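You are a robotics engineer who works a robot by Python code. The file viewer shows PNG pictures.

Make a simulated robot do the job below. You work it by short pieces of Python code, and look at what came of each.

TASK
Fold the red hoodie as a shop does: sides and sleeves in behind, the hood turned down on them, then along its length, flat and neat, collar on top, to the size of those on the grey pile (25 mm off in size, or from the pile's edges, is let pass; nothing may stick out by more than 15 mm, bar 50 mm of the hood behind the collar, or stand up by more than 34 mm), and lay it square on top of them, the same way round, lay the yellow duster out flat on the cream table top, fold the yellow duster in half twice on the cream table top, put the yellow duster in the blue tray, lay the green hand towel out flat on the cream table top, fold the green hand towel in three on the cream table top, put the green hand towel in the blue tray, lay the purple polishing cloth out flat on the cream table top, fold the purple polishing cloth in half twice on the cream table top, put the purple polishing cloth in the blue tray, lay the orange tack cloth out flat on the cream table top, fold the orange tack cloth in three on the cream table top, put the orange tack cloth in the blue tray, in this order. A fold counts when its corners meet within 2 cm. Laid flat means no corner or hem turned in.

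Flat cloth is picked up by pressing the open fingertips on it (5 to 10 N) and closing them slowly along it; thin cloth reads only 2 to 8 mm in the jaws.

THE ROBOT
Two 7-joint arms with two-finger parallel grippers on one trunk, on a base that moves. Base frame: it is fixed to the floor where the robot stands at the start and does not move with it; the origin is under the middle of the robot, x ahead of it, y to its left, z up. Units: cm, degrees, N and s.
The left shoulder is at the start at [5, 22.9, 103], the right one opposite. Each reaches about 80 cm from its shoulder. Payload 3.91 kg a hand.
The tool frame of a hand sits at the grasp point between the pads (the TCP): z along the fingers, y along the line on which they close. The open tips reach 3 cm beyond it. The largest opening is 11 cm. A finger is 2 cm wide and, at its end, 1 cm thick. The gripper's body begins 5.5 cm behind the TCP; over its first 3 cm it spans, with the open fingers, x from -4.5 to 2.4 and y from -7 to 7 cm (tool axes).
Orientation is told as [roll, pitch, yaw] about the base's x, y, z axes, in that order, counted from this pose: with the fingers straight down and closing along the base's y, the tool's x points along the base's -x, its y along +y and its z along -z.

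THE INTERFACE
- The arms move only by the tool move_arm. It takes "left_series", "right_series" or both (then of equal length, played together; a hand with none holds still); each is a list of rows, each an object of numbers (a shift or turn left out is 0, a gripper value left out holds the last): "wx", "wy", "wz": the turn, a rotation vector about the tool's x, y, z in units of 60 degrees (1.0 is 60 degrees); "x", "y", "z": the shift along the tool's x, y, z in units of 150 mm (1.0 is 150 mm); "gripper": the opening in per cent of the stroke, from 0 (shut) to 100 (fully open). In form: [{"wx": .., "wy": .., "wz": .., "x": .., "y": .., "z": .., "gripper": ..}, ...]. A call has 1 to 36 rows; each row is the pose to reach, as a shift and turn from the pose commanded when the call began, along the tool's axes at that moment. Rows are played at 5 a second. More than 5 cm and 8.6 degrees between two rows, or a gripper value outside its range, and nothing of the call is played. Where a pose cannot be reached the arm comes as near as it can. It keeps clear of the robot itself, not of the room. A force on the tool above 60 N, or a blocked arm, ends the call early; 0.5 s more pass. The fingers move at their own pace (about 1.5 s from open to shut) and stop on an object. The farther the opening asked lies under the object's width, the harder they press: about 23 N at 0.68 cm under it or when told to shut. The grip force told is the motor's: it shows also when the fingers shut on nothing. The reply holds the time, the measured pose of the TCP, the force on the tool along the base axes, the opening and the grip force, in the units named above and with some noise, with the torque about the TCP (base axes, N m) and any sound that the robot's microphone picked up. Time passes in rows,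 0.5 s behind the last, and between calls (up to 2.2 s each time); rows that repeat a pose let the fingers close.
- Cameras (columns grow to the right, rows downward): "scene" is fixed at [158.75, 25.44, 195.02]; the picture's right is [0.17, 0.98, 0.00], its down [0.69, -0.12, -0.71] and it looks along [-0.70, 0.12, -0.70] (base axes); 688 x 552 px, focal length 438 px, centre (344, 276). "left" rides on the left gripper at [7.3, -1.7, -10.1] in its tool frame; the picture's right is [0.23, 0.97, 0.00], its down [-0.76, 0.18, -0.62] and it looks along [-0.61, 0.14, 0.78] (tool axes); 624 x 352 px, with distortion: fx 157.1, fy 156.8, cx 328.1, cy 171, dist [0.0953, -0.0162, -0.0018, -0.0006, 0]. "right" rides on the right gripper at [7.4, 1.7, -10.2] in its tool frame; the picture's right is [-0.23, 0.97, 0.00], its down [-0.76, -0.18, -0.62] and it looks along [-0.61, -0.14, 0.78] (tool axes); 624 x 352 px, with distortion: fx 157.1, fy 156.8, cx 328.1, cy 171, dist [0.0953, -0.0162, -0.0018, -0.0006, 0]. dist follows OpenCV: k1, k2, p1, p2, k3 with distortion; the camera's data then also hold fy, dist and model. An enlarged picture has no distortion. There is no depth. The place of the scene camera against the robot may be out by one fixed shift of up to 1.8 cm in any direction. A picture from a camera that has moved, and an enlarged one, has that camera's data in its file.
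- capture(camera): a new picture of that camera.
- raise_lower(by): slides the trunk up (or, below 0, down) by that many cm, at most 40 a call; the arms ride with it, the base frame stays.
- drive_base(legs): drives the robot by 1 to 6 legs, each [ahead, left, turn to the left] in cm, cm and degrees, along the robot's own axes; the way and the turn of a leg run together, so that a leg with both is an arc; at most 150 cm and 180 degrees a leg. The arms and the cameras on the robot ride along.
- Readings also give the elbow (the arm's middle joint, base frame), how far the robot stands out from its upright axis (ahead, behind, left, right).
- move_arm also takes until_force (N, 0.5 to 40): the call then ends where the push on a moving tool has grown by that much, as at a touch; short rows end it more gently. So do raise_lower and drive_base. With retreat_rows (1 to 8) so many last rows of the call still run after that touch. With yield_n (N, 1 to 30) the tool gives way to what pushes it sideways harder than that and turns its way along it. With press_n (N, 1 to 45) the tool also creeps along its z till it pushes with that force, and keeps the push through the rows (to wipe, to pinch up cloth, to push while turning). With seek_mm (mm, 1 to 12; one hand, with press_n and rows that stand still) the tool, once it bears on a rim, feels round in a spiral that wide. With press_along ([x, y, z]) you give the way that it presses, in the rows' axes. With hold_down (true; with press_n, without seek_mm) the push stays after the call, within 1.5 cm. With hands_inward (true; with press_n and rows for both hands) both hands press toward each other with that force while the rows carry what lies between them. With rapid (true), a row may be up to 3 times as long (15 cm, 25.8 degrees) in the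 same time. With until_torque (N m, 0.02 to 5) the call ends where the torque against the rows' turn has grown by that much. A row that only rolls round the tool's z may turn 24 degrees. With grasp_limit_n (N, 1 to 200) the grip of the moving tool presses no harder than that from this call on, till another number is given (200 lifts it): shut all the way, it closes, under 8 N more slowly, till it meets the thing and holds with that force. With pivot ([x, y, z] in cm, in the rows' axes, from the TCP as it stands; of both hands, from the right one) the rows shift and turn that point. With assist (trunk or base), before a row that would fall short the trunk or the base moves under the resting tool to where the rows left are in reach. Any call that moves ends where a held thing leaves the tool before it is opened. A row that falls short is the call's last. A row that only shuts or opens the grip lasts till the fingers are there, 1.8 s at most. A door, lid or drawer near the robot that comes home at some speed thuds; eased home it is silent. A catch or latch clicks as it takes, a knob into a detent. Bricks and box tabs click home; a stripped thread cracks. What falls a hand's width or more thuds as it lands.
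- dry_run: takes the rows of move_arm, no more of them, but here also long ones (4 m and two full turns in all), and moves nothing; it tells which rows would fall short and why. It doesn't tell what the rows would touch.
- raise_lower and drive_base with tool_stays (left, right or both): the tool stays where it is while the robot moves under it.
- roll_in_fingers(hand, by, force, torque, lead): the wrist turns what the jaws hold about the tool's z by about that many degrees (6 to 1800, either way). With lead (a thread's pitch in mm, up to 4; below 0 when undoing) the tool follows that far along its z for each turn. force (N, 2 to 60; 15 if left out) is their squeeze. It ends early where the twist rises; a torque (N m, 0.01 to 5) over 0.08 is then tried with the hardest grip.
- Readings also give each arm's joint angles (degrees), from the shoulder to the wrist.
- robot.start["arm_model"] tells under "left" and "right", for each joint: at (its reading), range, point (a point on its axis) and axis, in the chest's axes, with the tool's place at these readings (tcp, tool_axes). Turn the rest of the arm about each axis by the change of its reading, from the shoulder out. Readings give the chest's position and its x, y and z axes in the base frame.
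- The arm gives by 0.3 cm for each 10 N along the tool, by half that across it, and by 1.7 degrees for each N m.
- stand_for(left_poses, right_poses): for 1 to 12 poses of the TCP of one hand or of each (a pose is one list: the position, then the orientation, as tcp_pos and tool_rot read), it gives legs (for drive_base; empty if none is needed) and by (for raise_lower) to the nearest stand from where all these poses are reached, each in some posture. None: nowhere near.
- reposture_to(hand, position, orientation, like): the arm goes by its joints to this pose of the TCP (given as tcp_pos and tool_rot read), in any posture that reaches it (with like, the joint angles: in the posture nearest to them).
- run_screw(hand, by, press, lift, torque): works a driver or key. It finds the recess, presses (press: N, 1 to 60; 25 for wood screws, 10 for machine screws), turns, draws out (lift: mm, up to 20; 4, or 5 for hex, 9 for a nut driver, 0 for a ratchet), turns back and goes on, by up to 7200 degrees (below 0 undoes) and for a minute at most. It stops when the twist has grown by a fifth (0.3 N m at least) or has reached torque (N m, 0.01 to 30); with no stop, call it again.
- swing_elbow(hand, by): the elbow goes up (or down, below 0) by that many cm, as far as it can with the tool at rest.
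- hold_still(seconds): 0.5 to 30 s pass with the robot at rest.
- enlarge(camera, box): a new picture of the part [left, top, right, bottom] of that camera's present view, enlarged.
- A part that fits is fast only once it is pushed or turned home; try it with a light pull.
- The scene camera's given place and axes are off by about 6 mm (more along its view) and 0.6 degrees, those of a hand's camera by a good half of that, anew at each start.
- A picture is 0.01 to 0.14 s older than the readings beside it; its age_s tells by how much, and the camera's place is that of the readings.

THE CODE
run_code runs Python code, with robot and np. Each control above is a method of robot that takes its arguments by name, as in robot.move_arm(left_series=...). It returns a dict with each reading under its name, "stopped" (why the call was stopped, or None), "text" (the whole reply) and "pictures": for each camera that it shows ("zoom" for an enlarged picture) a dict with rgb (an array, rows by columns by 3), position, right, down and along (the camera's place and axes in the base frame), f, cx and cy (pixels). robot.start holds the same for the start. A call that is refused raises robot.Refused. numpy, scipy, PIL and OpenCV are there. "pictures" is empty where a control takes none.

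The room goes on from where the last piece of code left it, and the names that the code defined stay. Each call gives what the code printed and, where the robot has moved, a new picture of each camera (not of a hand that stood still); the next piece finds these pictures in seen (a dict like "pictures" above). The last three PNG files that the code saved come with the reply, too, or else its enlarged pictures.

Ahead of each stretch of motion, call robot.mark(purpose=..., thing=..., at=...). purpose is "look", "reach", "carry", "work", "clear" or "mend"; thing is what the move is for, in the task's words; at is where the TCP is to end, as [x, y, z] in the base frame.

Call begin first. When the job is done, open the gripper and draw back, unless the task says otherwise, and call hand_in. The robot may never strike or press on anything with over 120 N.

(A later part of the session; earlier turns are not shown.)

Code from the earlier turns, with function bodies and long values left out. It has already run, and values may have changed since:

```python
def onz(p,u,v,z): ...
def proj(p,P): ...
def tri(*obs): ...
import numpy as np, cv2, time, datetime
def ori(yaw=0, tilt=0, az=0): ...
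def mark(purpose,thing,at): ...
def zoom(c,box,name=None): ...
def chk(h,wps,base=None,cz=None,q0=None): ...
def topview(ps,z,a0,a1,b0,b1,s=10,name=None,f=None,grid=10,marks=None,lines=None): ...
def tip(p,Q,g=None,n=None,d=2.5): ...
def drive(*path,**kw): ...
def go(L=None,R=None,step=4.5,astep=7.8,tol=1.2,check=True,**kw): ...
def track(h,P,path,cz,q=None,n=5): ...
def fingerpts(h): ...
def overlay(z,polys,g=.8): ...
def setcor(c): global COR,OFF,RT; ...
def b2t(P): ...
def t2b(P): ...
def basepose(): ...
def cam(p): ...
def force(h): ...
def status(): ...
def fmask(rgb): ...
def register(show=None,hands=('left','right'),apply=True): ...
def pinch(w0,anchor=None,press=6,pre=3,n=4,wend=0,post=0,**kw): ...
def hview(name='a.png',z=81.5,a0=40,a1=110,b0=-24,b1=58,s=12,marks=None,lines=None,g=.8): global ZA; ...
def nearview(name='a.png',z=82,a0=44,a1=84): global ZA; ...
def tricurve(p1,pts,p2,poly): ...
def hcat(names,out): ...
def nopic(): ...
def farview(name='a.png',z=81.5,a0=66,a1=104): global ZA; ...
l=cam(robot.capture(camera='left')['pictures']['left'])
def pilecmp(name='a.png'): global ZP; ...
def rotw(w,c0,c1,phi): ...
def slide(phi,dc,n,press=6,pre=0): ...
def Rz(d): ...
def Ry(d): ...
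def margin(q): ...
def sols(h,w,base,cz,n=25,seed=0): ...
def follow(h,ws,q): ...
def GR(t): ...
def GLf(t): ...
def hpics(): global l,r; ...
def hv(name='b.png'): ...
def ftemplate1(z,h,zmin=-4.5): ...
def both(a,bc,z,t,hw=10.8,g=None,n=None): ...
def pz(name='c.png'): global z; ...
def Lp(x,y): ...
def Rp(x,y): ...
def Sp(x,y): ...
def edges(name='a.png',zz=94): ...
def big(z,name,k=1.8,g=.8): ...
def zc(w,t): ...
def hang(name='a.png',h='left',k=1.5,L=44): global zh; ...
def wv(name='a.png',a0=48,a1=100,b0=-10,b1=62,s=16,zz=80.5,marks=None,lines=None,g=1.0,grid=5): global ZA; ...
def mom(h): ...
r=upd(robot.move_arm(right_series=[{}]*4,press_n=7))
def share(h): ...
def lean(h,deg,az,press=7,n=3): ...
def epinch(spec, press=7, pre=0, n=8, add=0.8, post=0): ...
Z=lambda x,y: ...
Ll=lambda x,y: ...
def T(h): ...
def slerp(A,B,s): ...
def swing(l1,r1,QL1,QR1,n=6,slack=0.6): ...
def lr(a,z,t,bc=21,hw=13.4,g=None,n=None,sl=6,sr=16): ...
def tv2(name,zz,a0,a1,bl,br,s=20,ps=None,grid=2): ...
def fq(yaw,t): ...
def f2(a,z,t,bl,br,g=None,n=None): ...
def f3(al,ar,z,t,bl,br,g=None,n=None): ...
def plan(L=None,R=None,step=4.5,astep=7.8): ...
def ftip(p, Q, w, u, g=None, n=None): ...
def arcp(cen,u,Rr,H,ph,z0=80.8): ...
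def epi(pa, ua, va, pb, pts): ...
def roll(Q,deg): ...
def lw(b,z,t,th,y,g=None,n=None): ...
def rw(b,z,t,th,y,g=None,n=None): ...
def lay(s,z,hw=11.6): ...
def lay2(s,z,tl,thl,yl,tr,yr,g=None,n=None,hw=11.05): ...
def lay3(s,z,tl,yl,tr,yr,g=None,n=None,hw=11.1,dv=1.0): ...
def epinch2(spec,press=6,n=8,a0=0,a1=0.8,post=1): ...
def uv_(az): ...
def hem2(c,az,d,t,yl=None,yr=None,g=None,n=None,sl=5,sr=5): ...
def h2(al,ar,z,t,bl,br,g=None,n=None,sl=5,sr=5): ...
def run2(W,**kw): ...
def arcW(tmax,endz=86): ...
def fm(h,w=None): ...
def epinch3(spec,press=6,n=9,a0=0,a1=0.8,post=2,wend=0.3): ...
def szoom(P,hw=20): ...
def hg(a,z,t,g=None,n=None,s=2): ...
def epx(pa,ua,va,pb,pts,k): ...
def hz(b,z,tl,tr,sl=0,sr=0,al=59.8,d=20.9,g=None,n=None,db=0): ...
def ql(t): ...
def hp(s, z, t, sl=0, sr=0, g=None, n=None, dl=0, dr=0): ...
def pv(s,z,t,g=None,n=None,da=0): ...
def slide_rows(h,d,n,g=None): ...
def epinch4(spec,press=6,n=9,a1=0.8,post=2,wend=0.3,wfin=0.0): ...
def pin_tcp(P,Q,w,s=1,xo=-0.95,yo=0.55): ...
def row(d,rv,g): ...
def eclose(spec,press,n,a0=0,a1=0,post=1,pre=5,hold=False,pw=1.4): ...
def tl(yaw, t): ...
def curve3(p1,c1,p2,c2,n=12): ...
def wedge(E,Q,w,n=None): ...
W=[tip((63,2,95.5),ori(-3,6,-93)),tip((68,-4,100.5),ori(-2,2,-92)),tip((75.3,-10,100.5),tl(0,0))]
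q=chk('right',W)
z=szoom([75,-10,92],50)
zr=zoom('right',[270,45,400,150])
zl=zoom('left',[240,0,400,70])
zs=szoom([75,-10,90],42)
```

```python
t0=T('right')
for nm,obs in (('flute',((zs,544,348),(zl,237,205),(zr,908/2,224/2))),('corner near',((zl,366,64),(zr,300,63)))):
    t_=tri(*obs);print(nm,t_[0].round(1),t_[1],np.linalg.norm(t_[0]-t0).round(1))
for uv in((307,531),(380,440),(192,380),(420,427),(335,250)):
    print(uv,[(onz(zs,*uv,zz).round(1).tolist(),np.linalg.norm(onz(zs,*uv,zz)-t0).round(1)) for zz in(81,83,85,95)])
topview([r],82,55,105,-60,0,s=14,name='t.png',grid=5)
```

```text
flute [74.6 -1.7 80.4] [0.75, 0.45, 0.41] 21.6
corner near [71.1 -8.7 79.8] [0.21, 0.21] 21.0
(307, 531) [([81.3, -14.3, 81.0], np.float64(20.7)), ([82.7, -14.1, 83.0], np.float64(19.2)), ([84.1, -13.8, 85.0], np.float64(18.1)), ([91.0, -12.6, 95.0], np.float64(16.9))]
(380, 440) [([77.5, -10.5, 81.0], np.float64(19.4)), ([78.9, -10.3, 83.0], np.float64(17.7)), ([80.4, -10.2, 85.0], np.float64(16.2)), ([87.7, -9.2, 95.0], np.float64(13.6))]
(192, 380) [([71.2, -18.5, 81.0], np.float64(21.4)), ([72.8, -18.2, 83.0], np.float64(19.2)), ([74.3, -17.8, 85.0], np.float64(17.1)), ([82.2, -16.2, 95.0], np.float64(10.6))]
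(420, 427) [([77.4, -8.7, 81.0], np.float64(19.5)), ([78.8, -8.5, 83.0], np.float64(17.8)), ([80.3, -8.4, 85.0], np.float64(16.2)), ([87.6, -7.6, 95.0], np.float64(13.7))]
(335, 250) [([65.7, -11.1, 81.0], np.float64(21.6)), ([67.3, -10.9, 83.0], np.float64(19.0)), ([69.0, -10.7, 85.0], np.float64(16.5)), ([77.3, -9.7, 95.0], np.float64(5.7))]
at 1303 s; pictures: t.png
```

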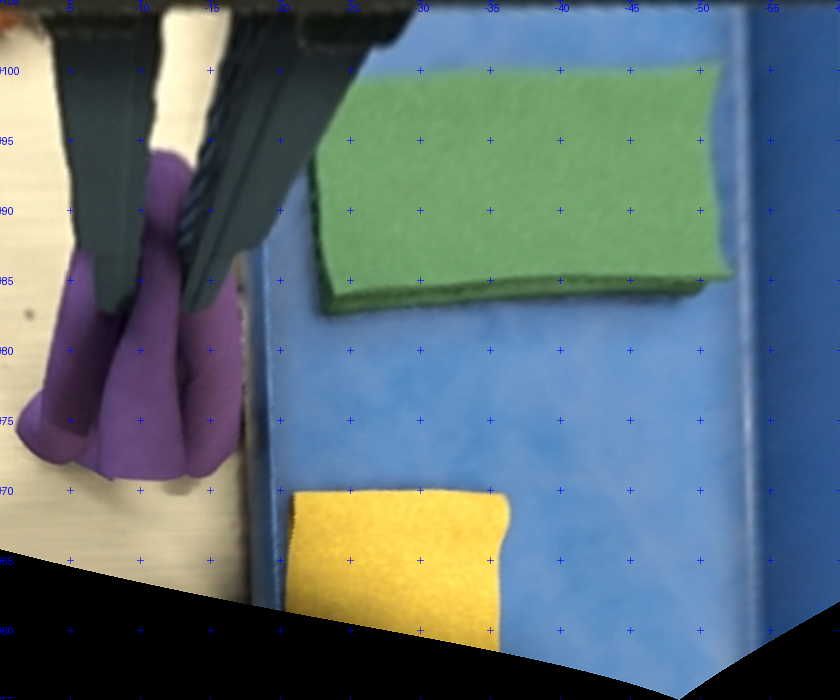

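```python
for a_ in ((192,380),(200,410),(230,480),(307,531)):
  for b_ in ((288,315),(320,235),(360,202)):
    t_=tri((zs,*a_),(zr,b_[0]/2,b_[1]/2));print(a_,b_,t_[0].round(1),t_[1],np.linalg.norm(t_[0]-t0).round(1))
z=szoom([75.2,-10.2,99],14);big(z,'s.png',1,0.7)
z=zoom('right',[300,120,370,215]);big(z,'r.png',2,0.7)
z=szoom([79,-13,82],16);big(z,'s2.png',1,0.7)
```

```text
(192, 380) (288, 315) [ 72.9 -17.7  82.9] [0.5, 0.5] 19.0
(192, 380) (320, 235) [ 71.6 -17.4  81.1] [1.12, 1.12] 20.8
(192, 380) (360, 202) [ 71.2 -16.8  80.5] [1.73, 1.73] 21.3
(200, 410) (288, 315) [ 73.2 -18.   81.1] [0.29, 0.29] 20.8
(200, 410) (320, 235) [ 71.8 -17.7  79.1] [0.95, 0.95] 22.8
(200, 410) (360, 202) [ 71.4 -17.1  78.4] [1.59, 1.59] 23.3
(230, 480) (288, 315) [ 74.1 -18.5  76.6] [0.46, 0.46] 25.1
(230, 480) (320, 235) [ 72.4 -18.1  74.1] [0.27, 0.27] 27.5
(230, 480) (360, 202) [ 71.9 -17.6  73.2] [1.0, 1.0] 28.3
(307, 531) (288, 315) [ 74.9 -17.6  73. ] [2.32, 2.32] 28.3
(307, 531) (320, 235) [ 73.1 -17.3  69.9] [1.55, 1.55] 31.3
(307, 531) (360, 202) [ 72.5 -16.7  68.6] [0.77, 0.77] 32.5
at 1303 s; pictures: s.png, r.png, s2.png
```

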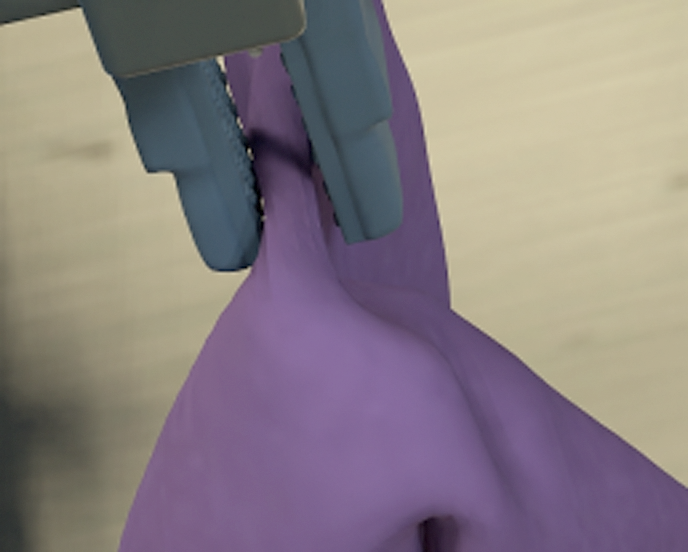

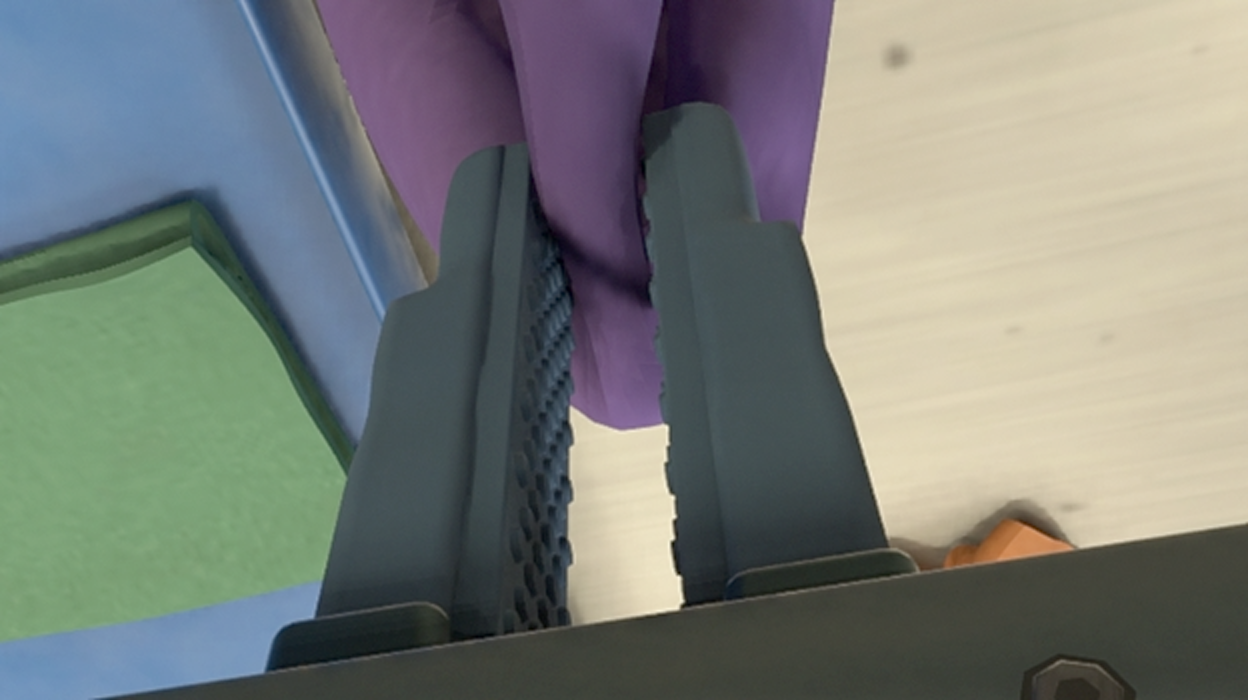

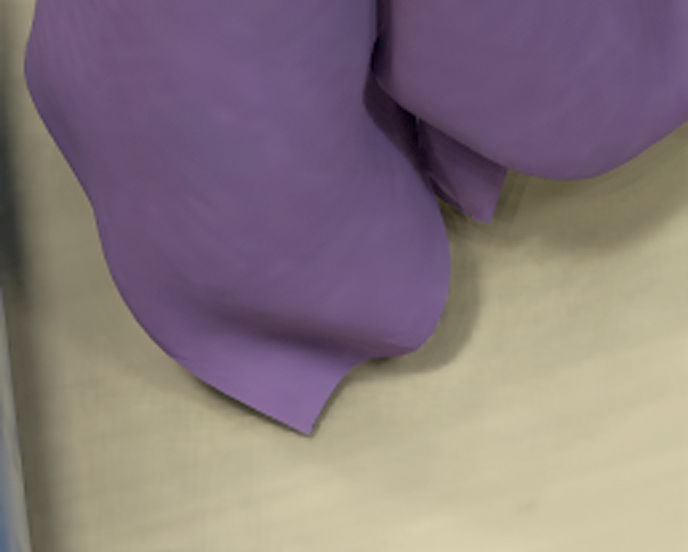

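```python
W=[tip((75.6,-14.5,100.3),tl(0,6)),tip((76,-19.5,97.5),tl(0,16)),tip((76.2,-24.5,92.8),tl(0,28)),tip((76.3,-29,88.8),tl(0,38))]
go(R=W,step=2.2)
status();hpics()
big(r,'r.png',2,0.9)
z=szoom([76,-22,85],45);big(z,'s.png',1,1.0)
```

```text
L tip [69.  14.2 90.1] z [ 0.02 -0.64 -0.76] y [-1.   -0.03  0.  ] w 2.59 F [ 0.3 -0.7 -0.4] q [74, 76, -89, 100, -56, 64, -80]
R tip [ 76.3 -29.1  89. ] z [-0.    0.61 -0.79] y [-0.    0.79  0.61] w 1.15 F [-1.   1.4 -0.3] q [55, 51, -61, 96, -81, 69, -144]
base [ 28.4 -15.5   1.5] chest 116.36 t 1306.3 | 14:41
at 1306 s; pictures: scene, right, r.png, s.png
```

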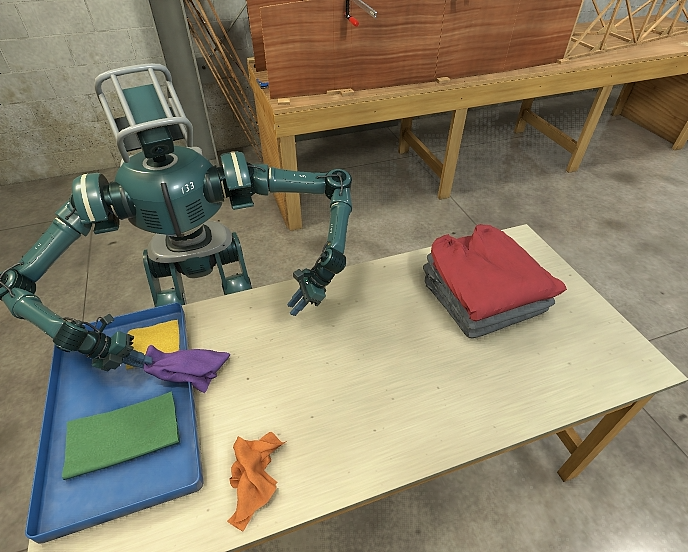

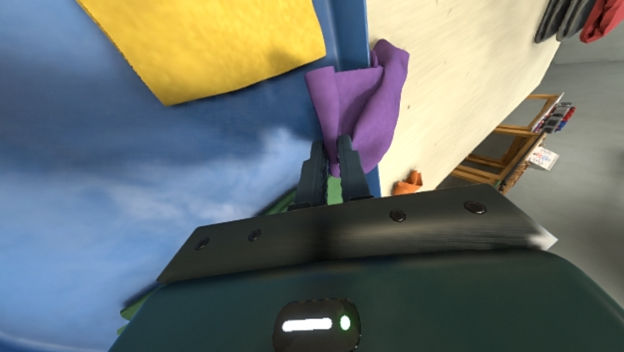

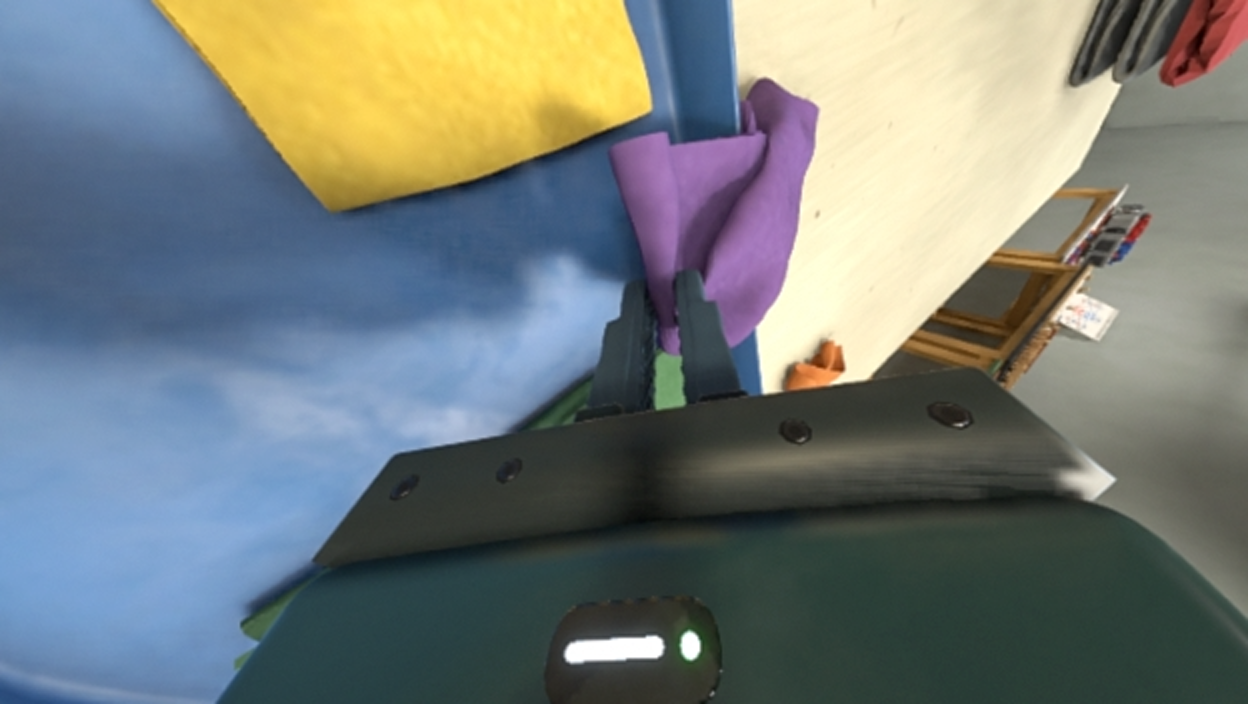

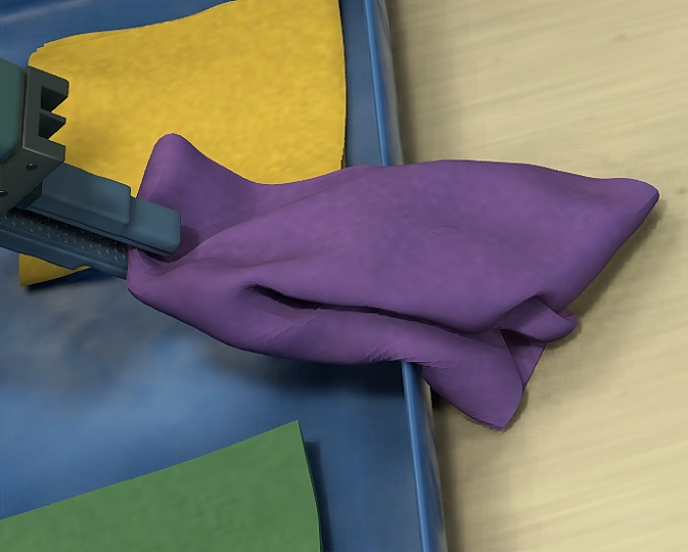

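```python
zs=szoom([76,-22,85],45)
print(tri((zs,658,190),(r,817/2,108/2)))
mark('mend','purple polishing cloth',[75.5,0,86])
QL=ori(90,66,-90)
W=[tip((75.5,0,85),QL,0.3)]
chk('left',W+[tip((76,-13,83),QL)])
go(L=W)
status();hpics()
big(l,'l.png',2,0.9)
zl=zoom('left',[230,0,430,130]);big(zl,'l2.png',2,0.8)
zs=szoom([76,-13,84],26);big(zs,'s.png',1,0.8)
```

```text
(array([73.58904351, -7.14125315, 82.49469264]), [0.24, 0.24])
l [76.  2. 86.] [ 55  51 -79  79 -35  58 -99] err 0.0 elbow [ 50.  31. 105.]
l [ 76. -11.  84.] [ 56  36 -84  79 -40  43 -92] err 0.0 elbow [ 54.  25. 102.]
L tip [75.7  0.2 85. ] z [-0.   -0.91 -0.41] y [-1. -0.  0.] w 0.33 F [ 0.3 -0.   0.8] q [57, 51, -81, 78, -33, 57, -100]
R tip [ 76.3 -29.1  89.1] z [-0.    0.61 -0.79] y [-0.    0.79  0.61] w 1.15 F [-0.3  1.1  0.4] q [56, 51, -61, 96, -81, 69, -144]
base [ 28.4 -15.5   1.5] chest 116.36 t 1307.6 | 14:42
at 1308 s; pictures: scene, left, l.png, l2.png, s.png
```

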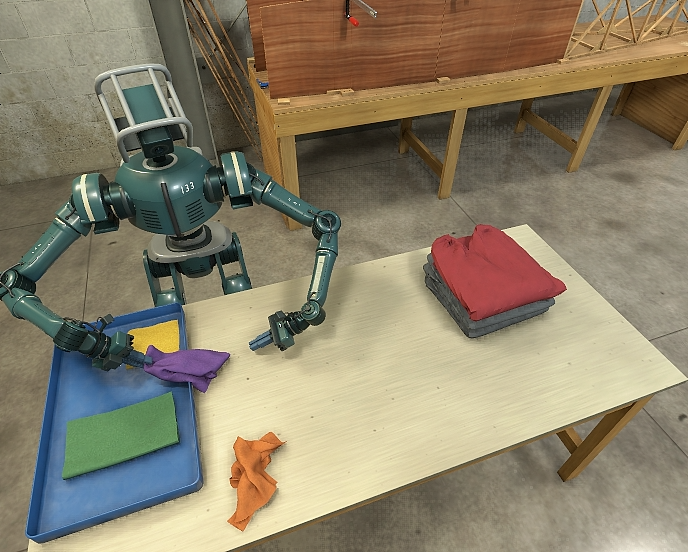

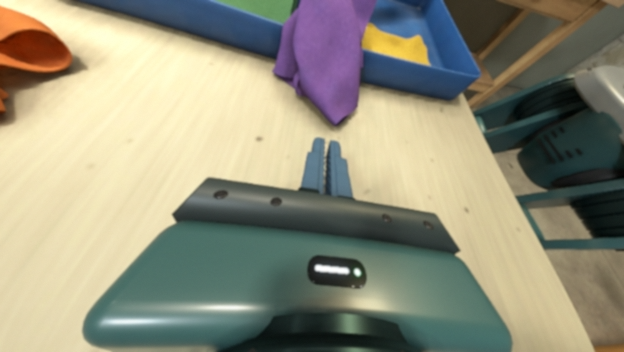

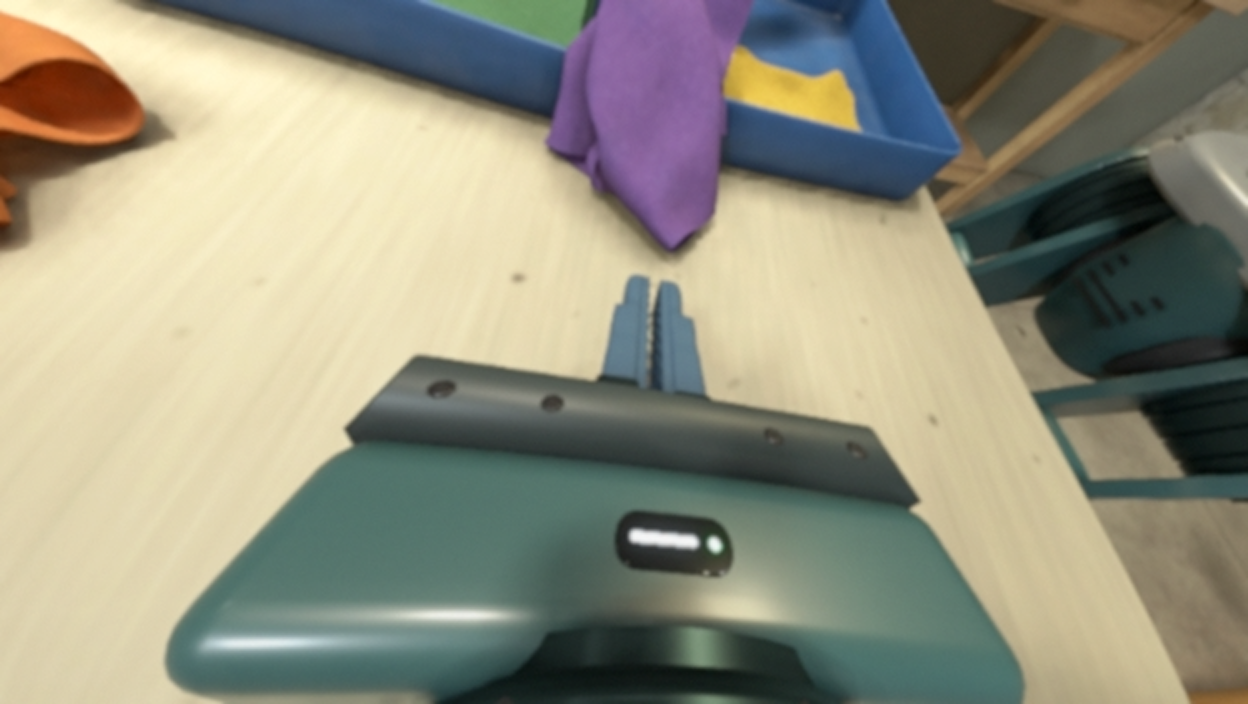

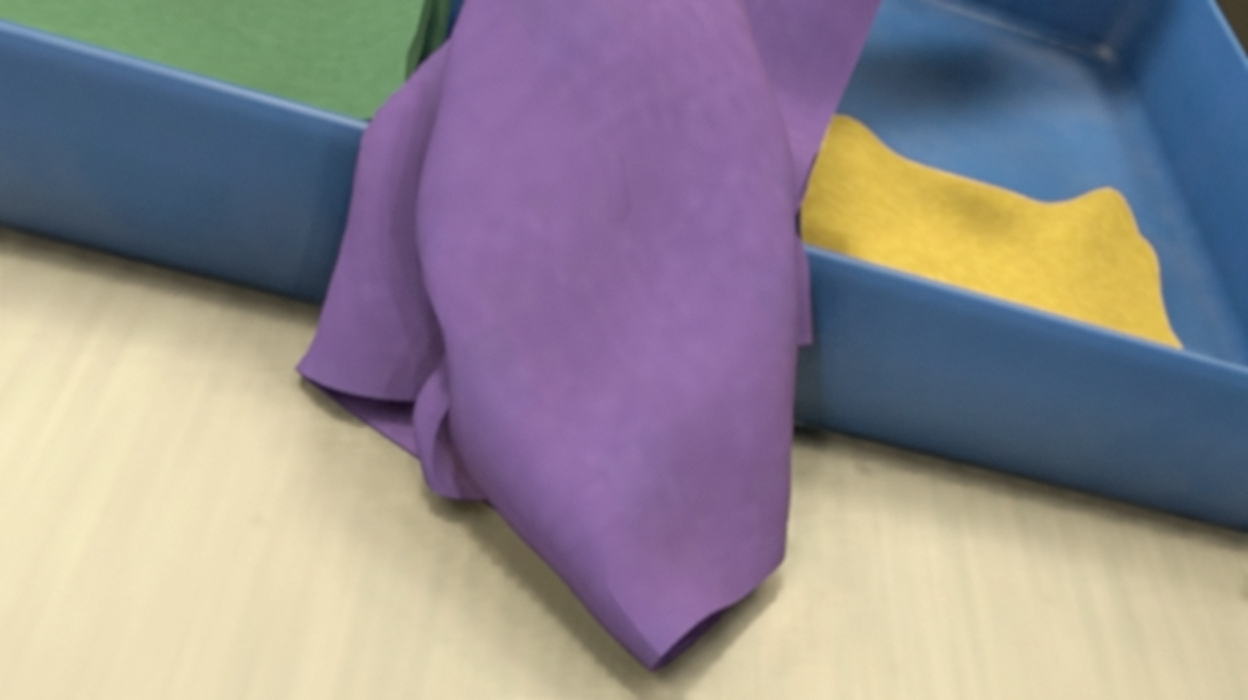

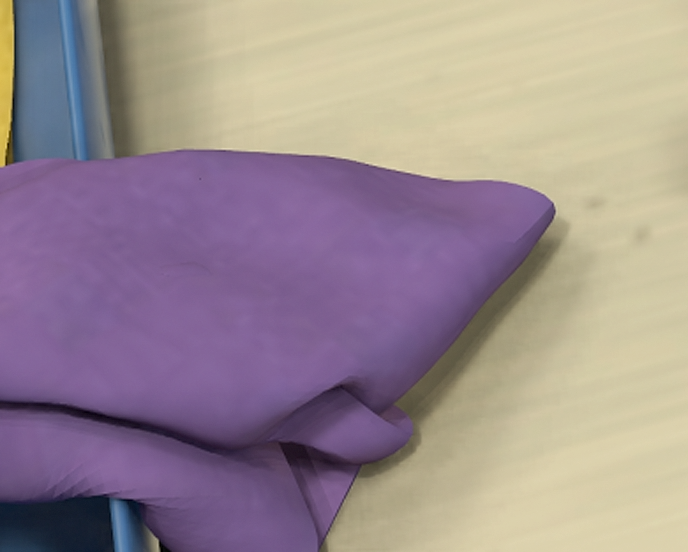

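```python
zs=szoom([76,-17,84],36);big(zs,'s.png',2,0.8)
zr=zoom('right',[295,25,425,110]);big(zr,'r.png',2,0.8)
zl=zoom('left',[260,0,400,130]);big(zl,'l.png',2,0.8)
```

```text
at 1308 s; pictures: s.png, r.png, l.png
```

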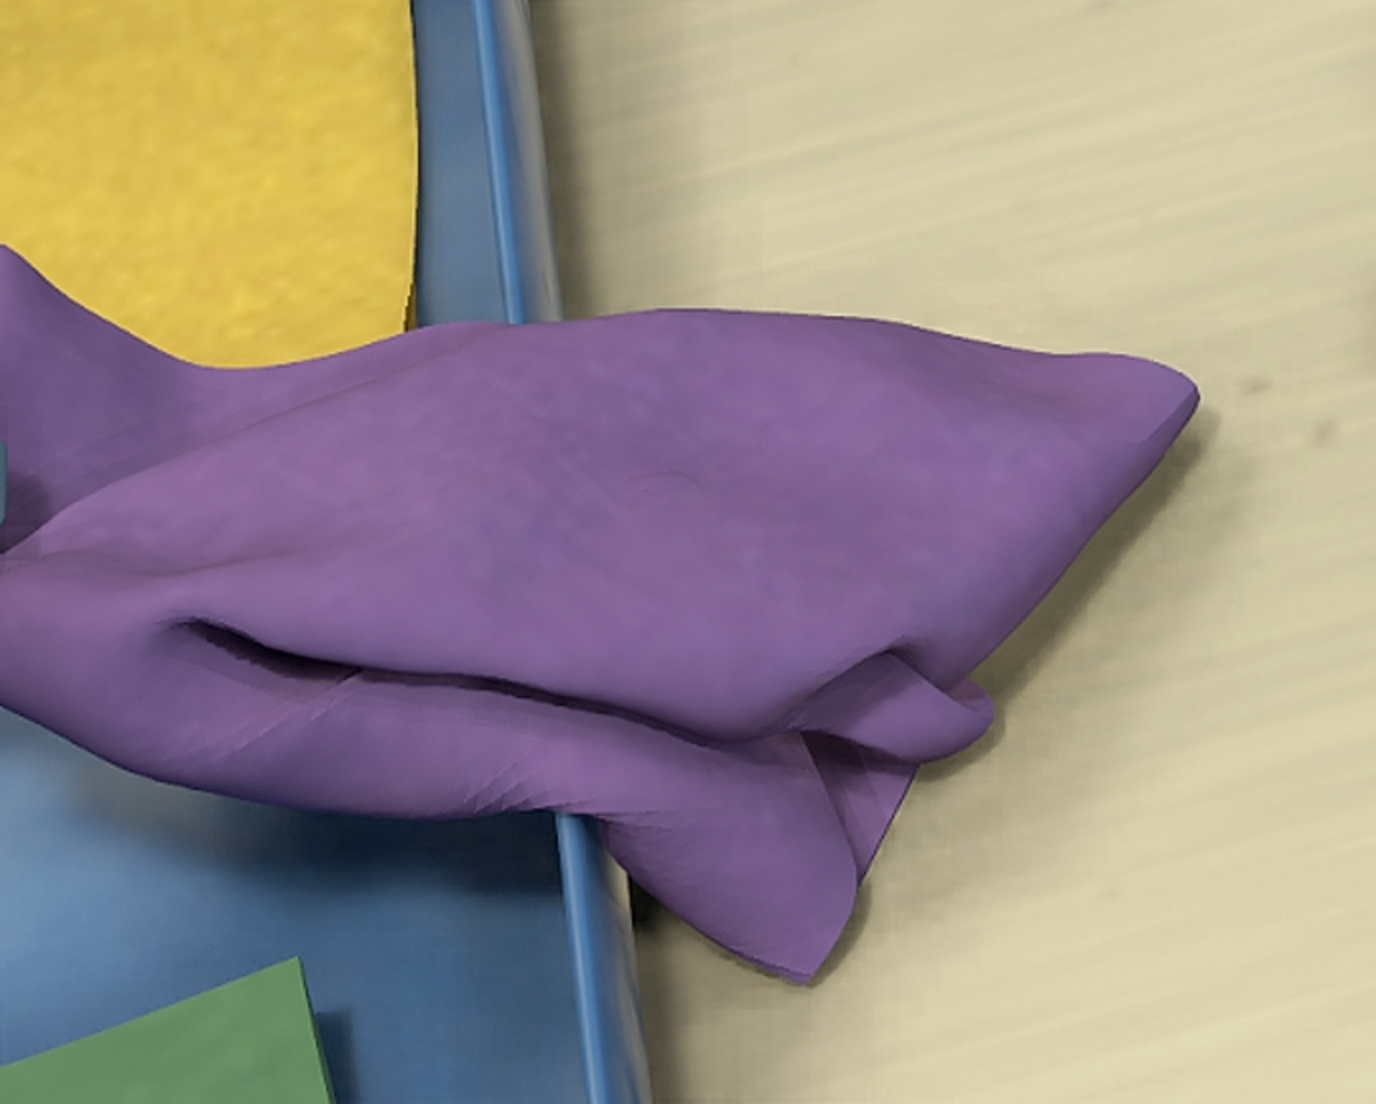

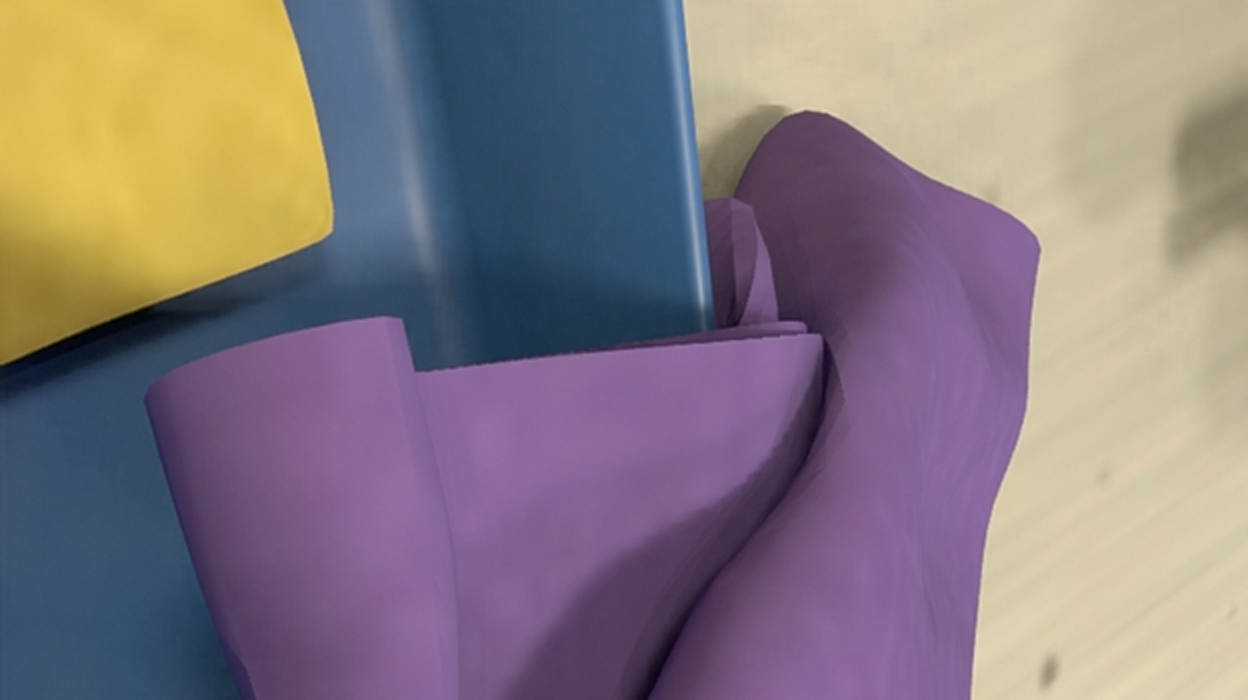

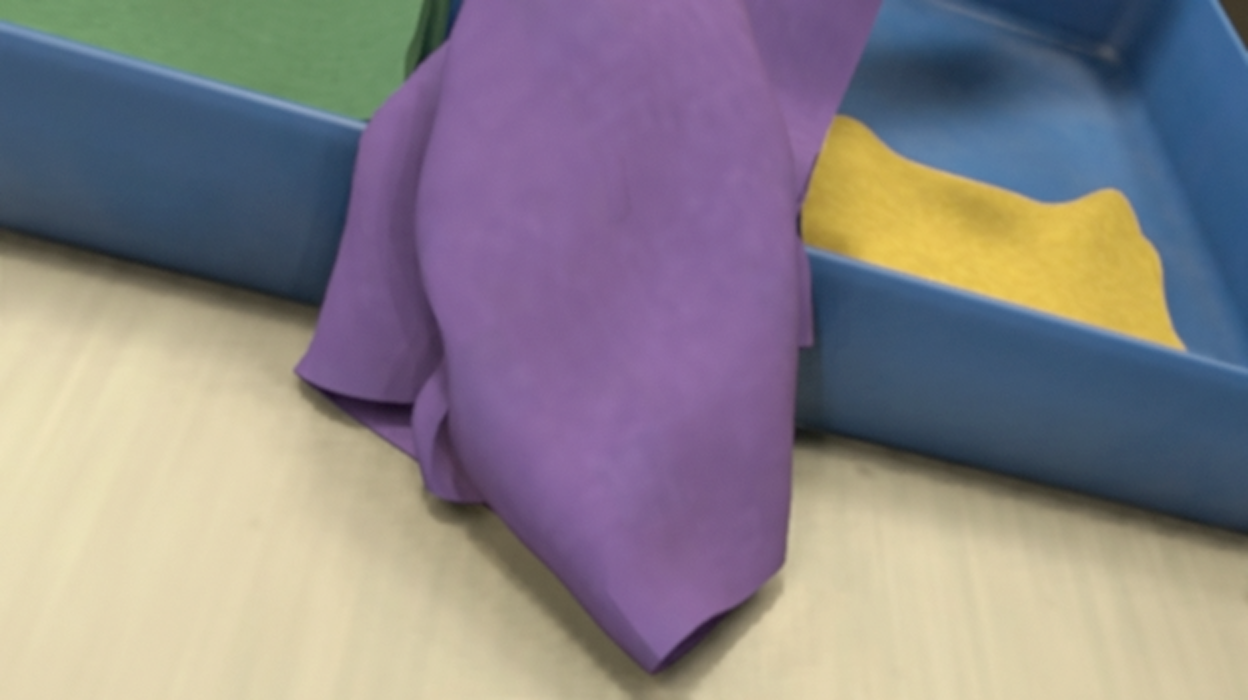

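```python
print('tip',tri((zs,1198/2,397/2),(zl,655/2,672/2),(zr,1040/2,248/2)))
print('lower corner',tri((zs,810/2,985/2),(zl,296/2,372/2)))
print('curl',tri((zs,985/2,735/2),(zl,440/2,498/2)))
print('hem pt',tri((zl,785/2,562/2),(zr,805/2,112/2)))
mark('mend','purple polishing cloth',[73.5,-8,90])
WR=[tip((76.3,-28.6,87),tl(0,38)),tip((76.3,-29.3,87.3),tl(0,36),3.2,3),tip((76,-30.5,92),tl(5,20)),tip((74.5,-18,93),ori(28,0,0)),tip((73.5,-8,88),ori(45,0,0),4.0)]
WL=[tip((77,8,89),ori(70,45,-90),2.0),tip((79,15,92),ori(20,20,-90),4.0),tip((79,16,92),ori(-10,15,-90),4.0)]
chk('right',WR);chk('left',WL)
```

```text
tip (array([74.09503095, -6.60645269, 82.07656277]), [0.68, 0.79, 0.6])
lower corner (array([ 84.31353086, -16.07254216,  80.10910695]), [0.67, 0.67])
curl (array([ 79.86632755, -12.24267076,  80.32277544]), [0.57, 0.57])
hem pt (array([ 70.96916244, -11.39271924,  81.05832486]), [0.45, 0.45])
r [ 76. -30.  89.] [  54   50  -62   95  -82   66 -145] err 0.0 elbow [ 53. -60. 104.]
r [ 76. -31.  89.] [  55   50  -63   96  -83   68 -144] err 0.0 elbow [ 53. -60. 105.]
r [ 76. -31.  94.] [  67   47  -67   99  -90   84 -135] err 0.0 elbow [ 56. -59. 108.]
r [ 74. -18.  96.] [  79   19  -79   92 -100   97 -135] err 0.0 elbow [ 64. -46. 111.]
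r [74. -8. 90.] [  76    2  -85   77 -105   92 -149] err 0.0 elbow [ 64. -37. 109.]
l [77. 10. 91.] [  71   58  -84   83  -53   65 -101] err 0.0 elbow [ 49.  33. 111.]
l [79. 16. 94.] [  83   57  -87   82  -75   79 -138] err 0.0 elbow [ 51.  33. 114.]
l [79. 17. 94.] [  84   56  -87   83  -80   81 -166] err 0.0 elbow [ 51.  33. 114.]
at 1308 s; pictures: none, as the robot has not moved
```

```python
mark('mend','purple polishing cloth',[74,12,110])
WR=[tip((76,-23,95),tl(0,26)),tip((75,-16,103),tl(0,14)),tip((74,-10,108),tl(0,10))]
WL=[tip((75,7,89),ori(90,66,-90)),tip((74,13,95),ori(90,70,-90),2.0)]
go(R=WR,L=WL,step=3)
drive([28,7,0])
register()
status();hpics()
big(l,'l.png',2,0.9)
zs=szoom(T('right')-[0,0,10],45);big(zs,'s.png',1,0.8)
zr=zoom('right',[260,40,400,150]);big(zr,'r.png',1,0.8)
```

```text
left score 0.8 shift [0.53 1.05]
right score 0.61 shift [1.04 0.06]
COR [ 1.66 -4.46  3.95]
L tip [74.9 34.2 94.9] z [-0.01 -0.94 -0.34] y [-1.    0.01 -0.  ] w 1.97 F [ 0.9 -0.3  0.8] q [61, 66, -76, 77, -26, 77, -101]
R tip [ 74.7  11.2 107.8] z [ 0.    0.17 -0.98] y [0.01 0.98 0.17] w 1.16 F [-0.4 -0.3 -0.4] q [92, 9, -70, 83, -88, 101, -104]
base [29.1  6.9  0.7] chest 116.3 t 1312.8 | 14:45
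at 1316 s; pictures: scene, right, left, l.png, s.png, r.png
```

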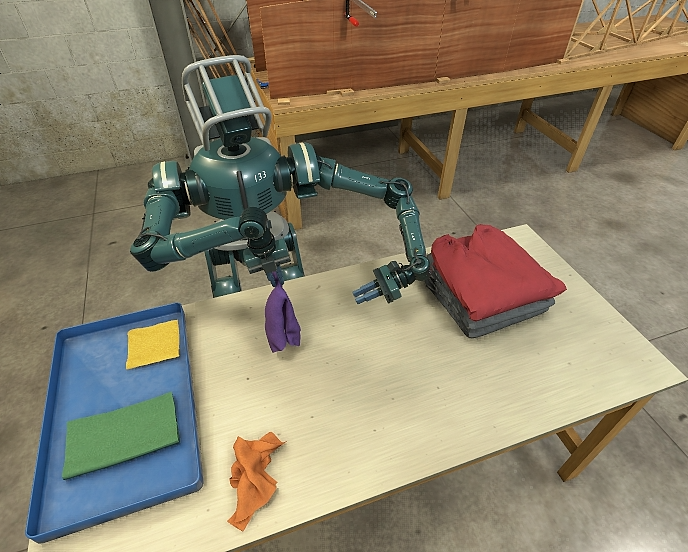

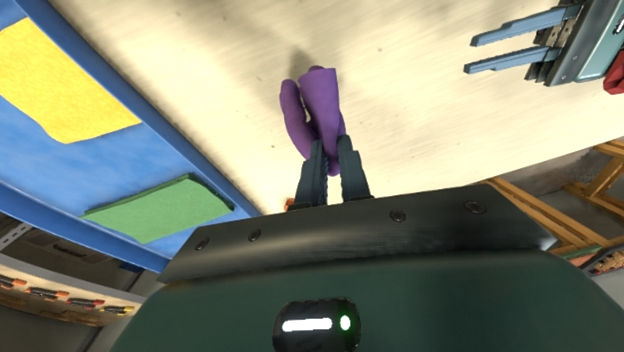

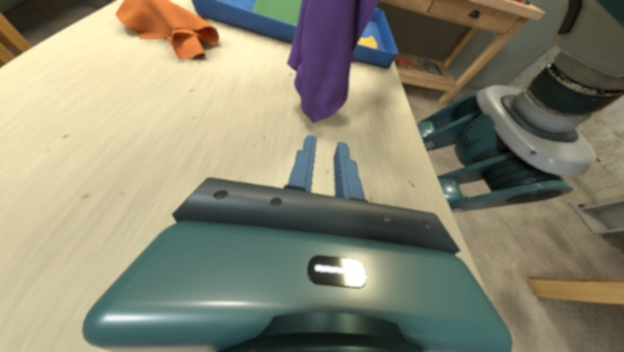

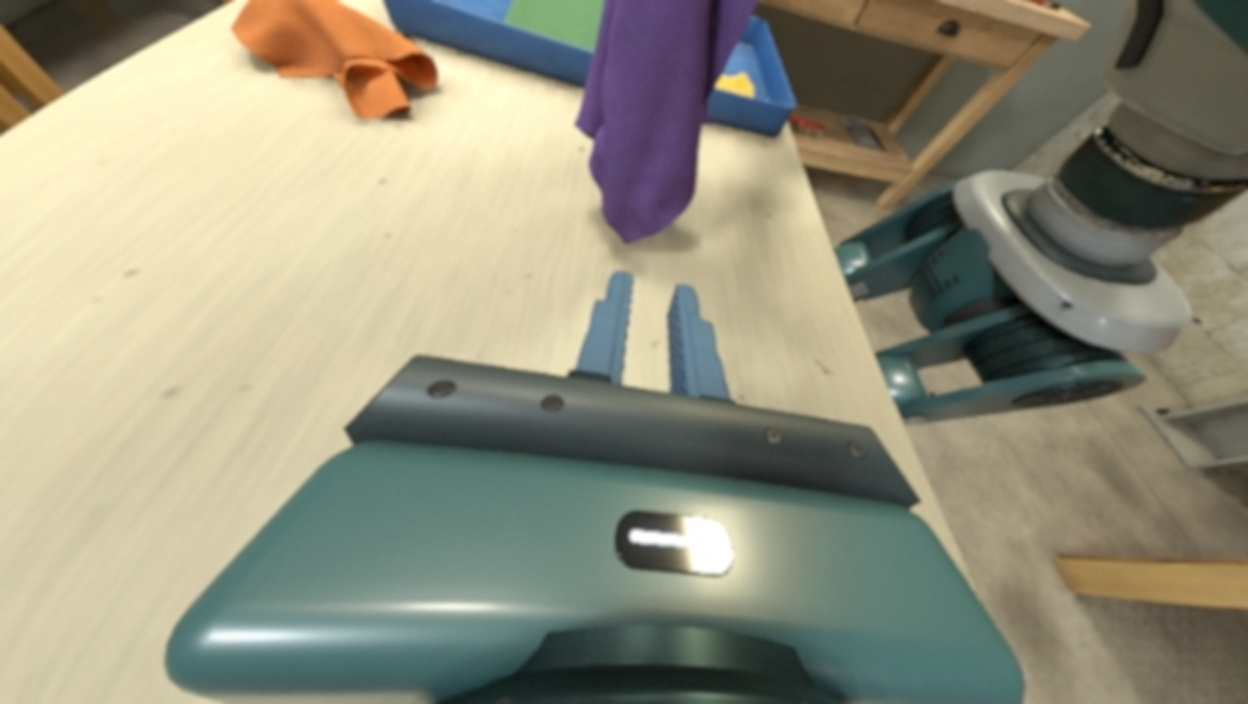

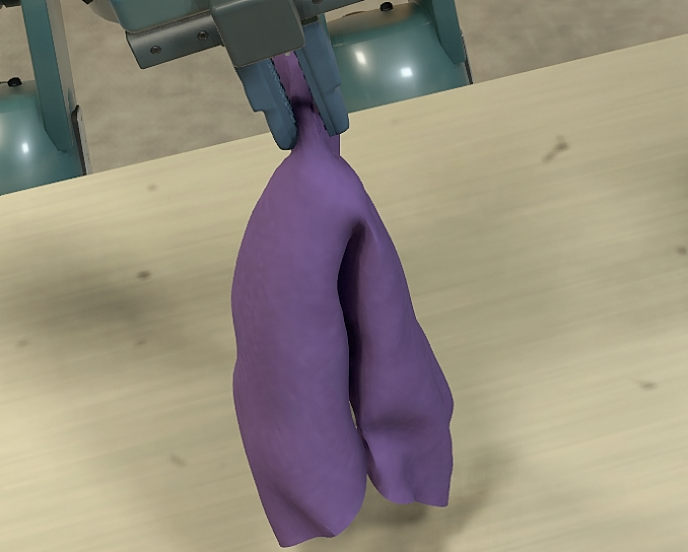

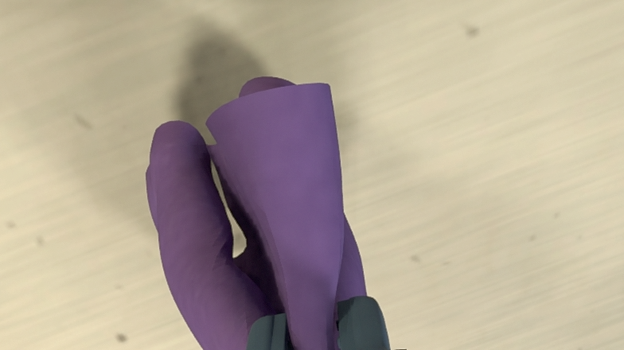

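```python
zl=zoom('left',[270,30,380,130]);big(zl,'l.png',2,0.7)
zs=szoom(T('right')-[0,-2,19],24);big(zs,'s.png',2,0.7)
```

```text
at 1316 s; pictures: l.png, s.png
```

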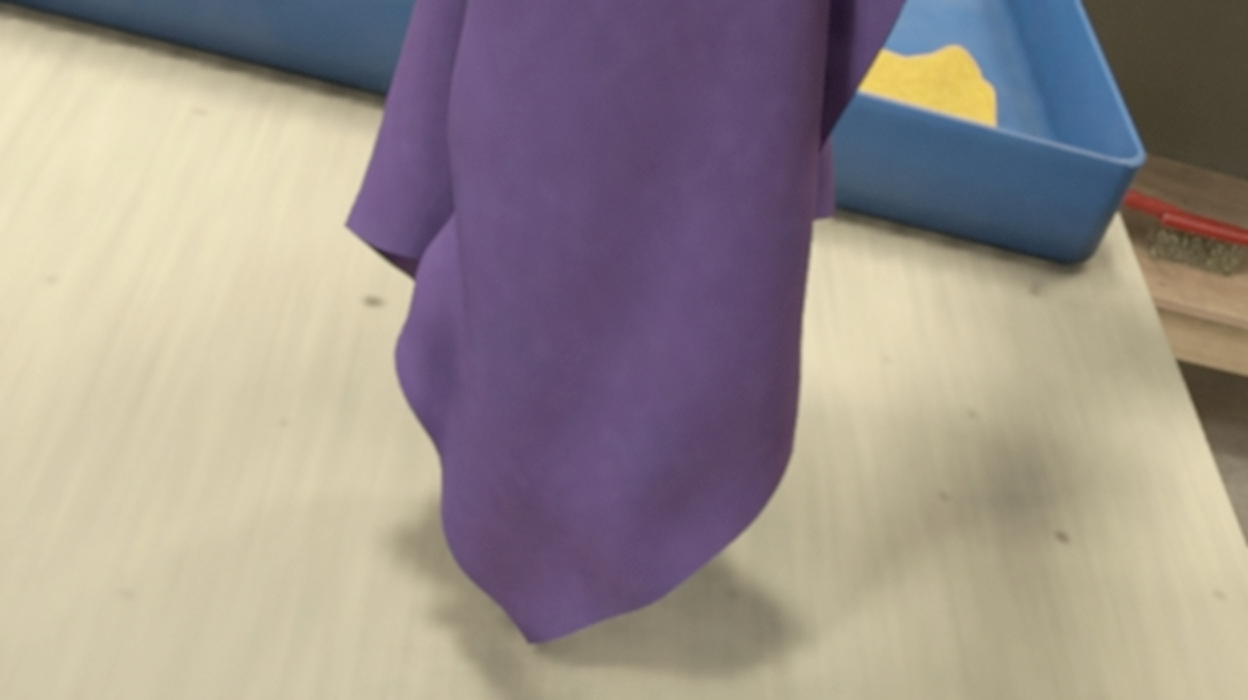

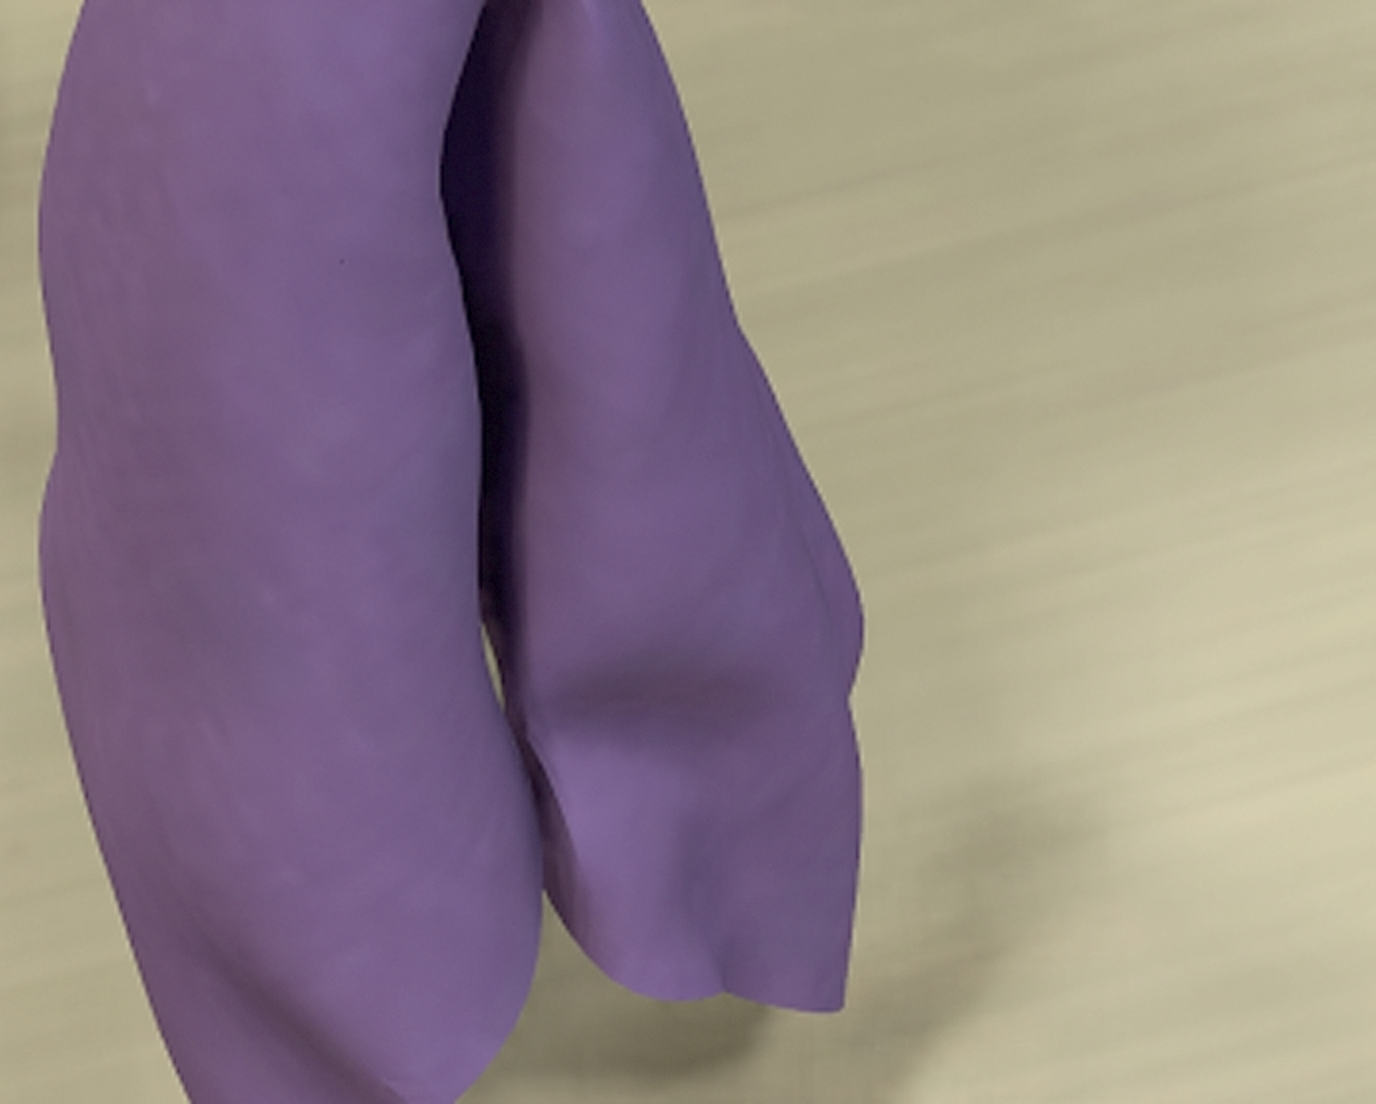

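```python
np.set_printoptions(suppress=True,linewidth=150)
print('tip',tri((zl,533/2,645/2),(zs,843/2,1010/2)))
far=curve3(zs,np.array([(843,1010),(780,1005),(725,992),(670,1000),(610,975),(560,915),(543,880)])/2,zl,np.array([(533,645),(490,595),(450,550),(440,500),(440,460),(410,410),(395,360),(405,310),(420,265),(455,210)])/2,8)
near=curve3(zl,np.array([(533,645),(600,620),(660,600),(720,555),(770,505),(792,460)])/2,zs,np.array([(843,1010),(855,900),(862,780),(850,700),(863,620),(840,540),(790,430)])/2,7)
print(far.round(1));print(near.round(1))
zs2=szoom(T('right')-[0,0,19],30)
print('short corner',[ (p_,) for p_ in [proj(zs2,[80,9,87]).round()]])
big(zs2,'s.png',1,0.8)
```

```text
tip (array([76.37392652, 14.38459255, 79.8805425 ]), [0.34, 0.34])
[[81.3 13.4 87.1  0. ]
 [81.3 12.7 87.5  0. ]
 [81.3 12.1 87.9  0. ]
 [81.2 11.4 88.1  0. ]
 [81.1 10.8 88.4  0. ]
 [80.8 10.4 88.8  0. ]
 [80.5 10.1 89.4  0. ]
 [80.2 10.  89.6  0.3]]
[[76.4 14.4 79.9  0.3]
 [75.2 14.7 81.   0. ]
 [73.9 15.2 82.6  0. ]
 [72.8 15.7 84.2  0. ]
 [71.9 15.6 85.5  0. ]
 [71.2 15.3 86.7  0. ]
 [71.3 15.1 87.7  0.5]]
short corner [(array([327., 447.]),)]
at 1316 s; pictures: s.png
```

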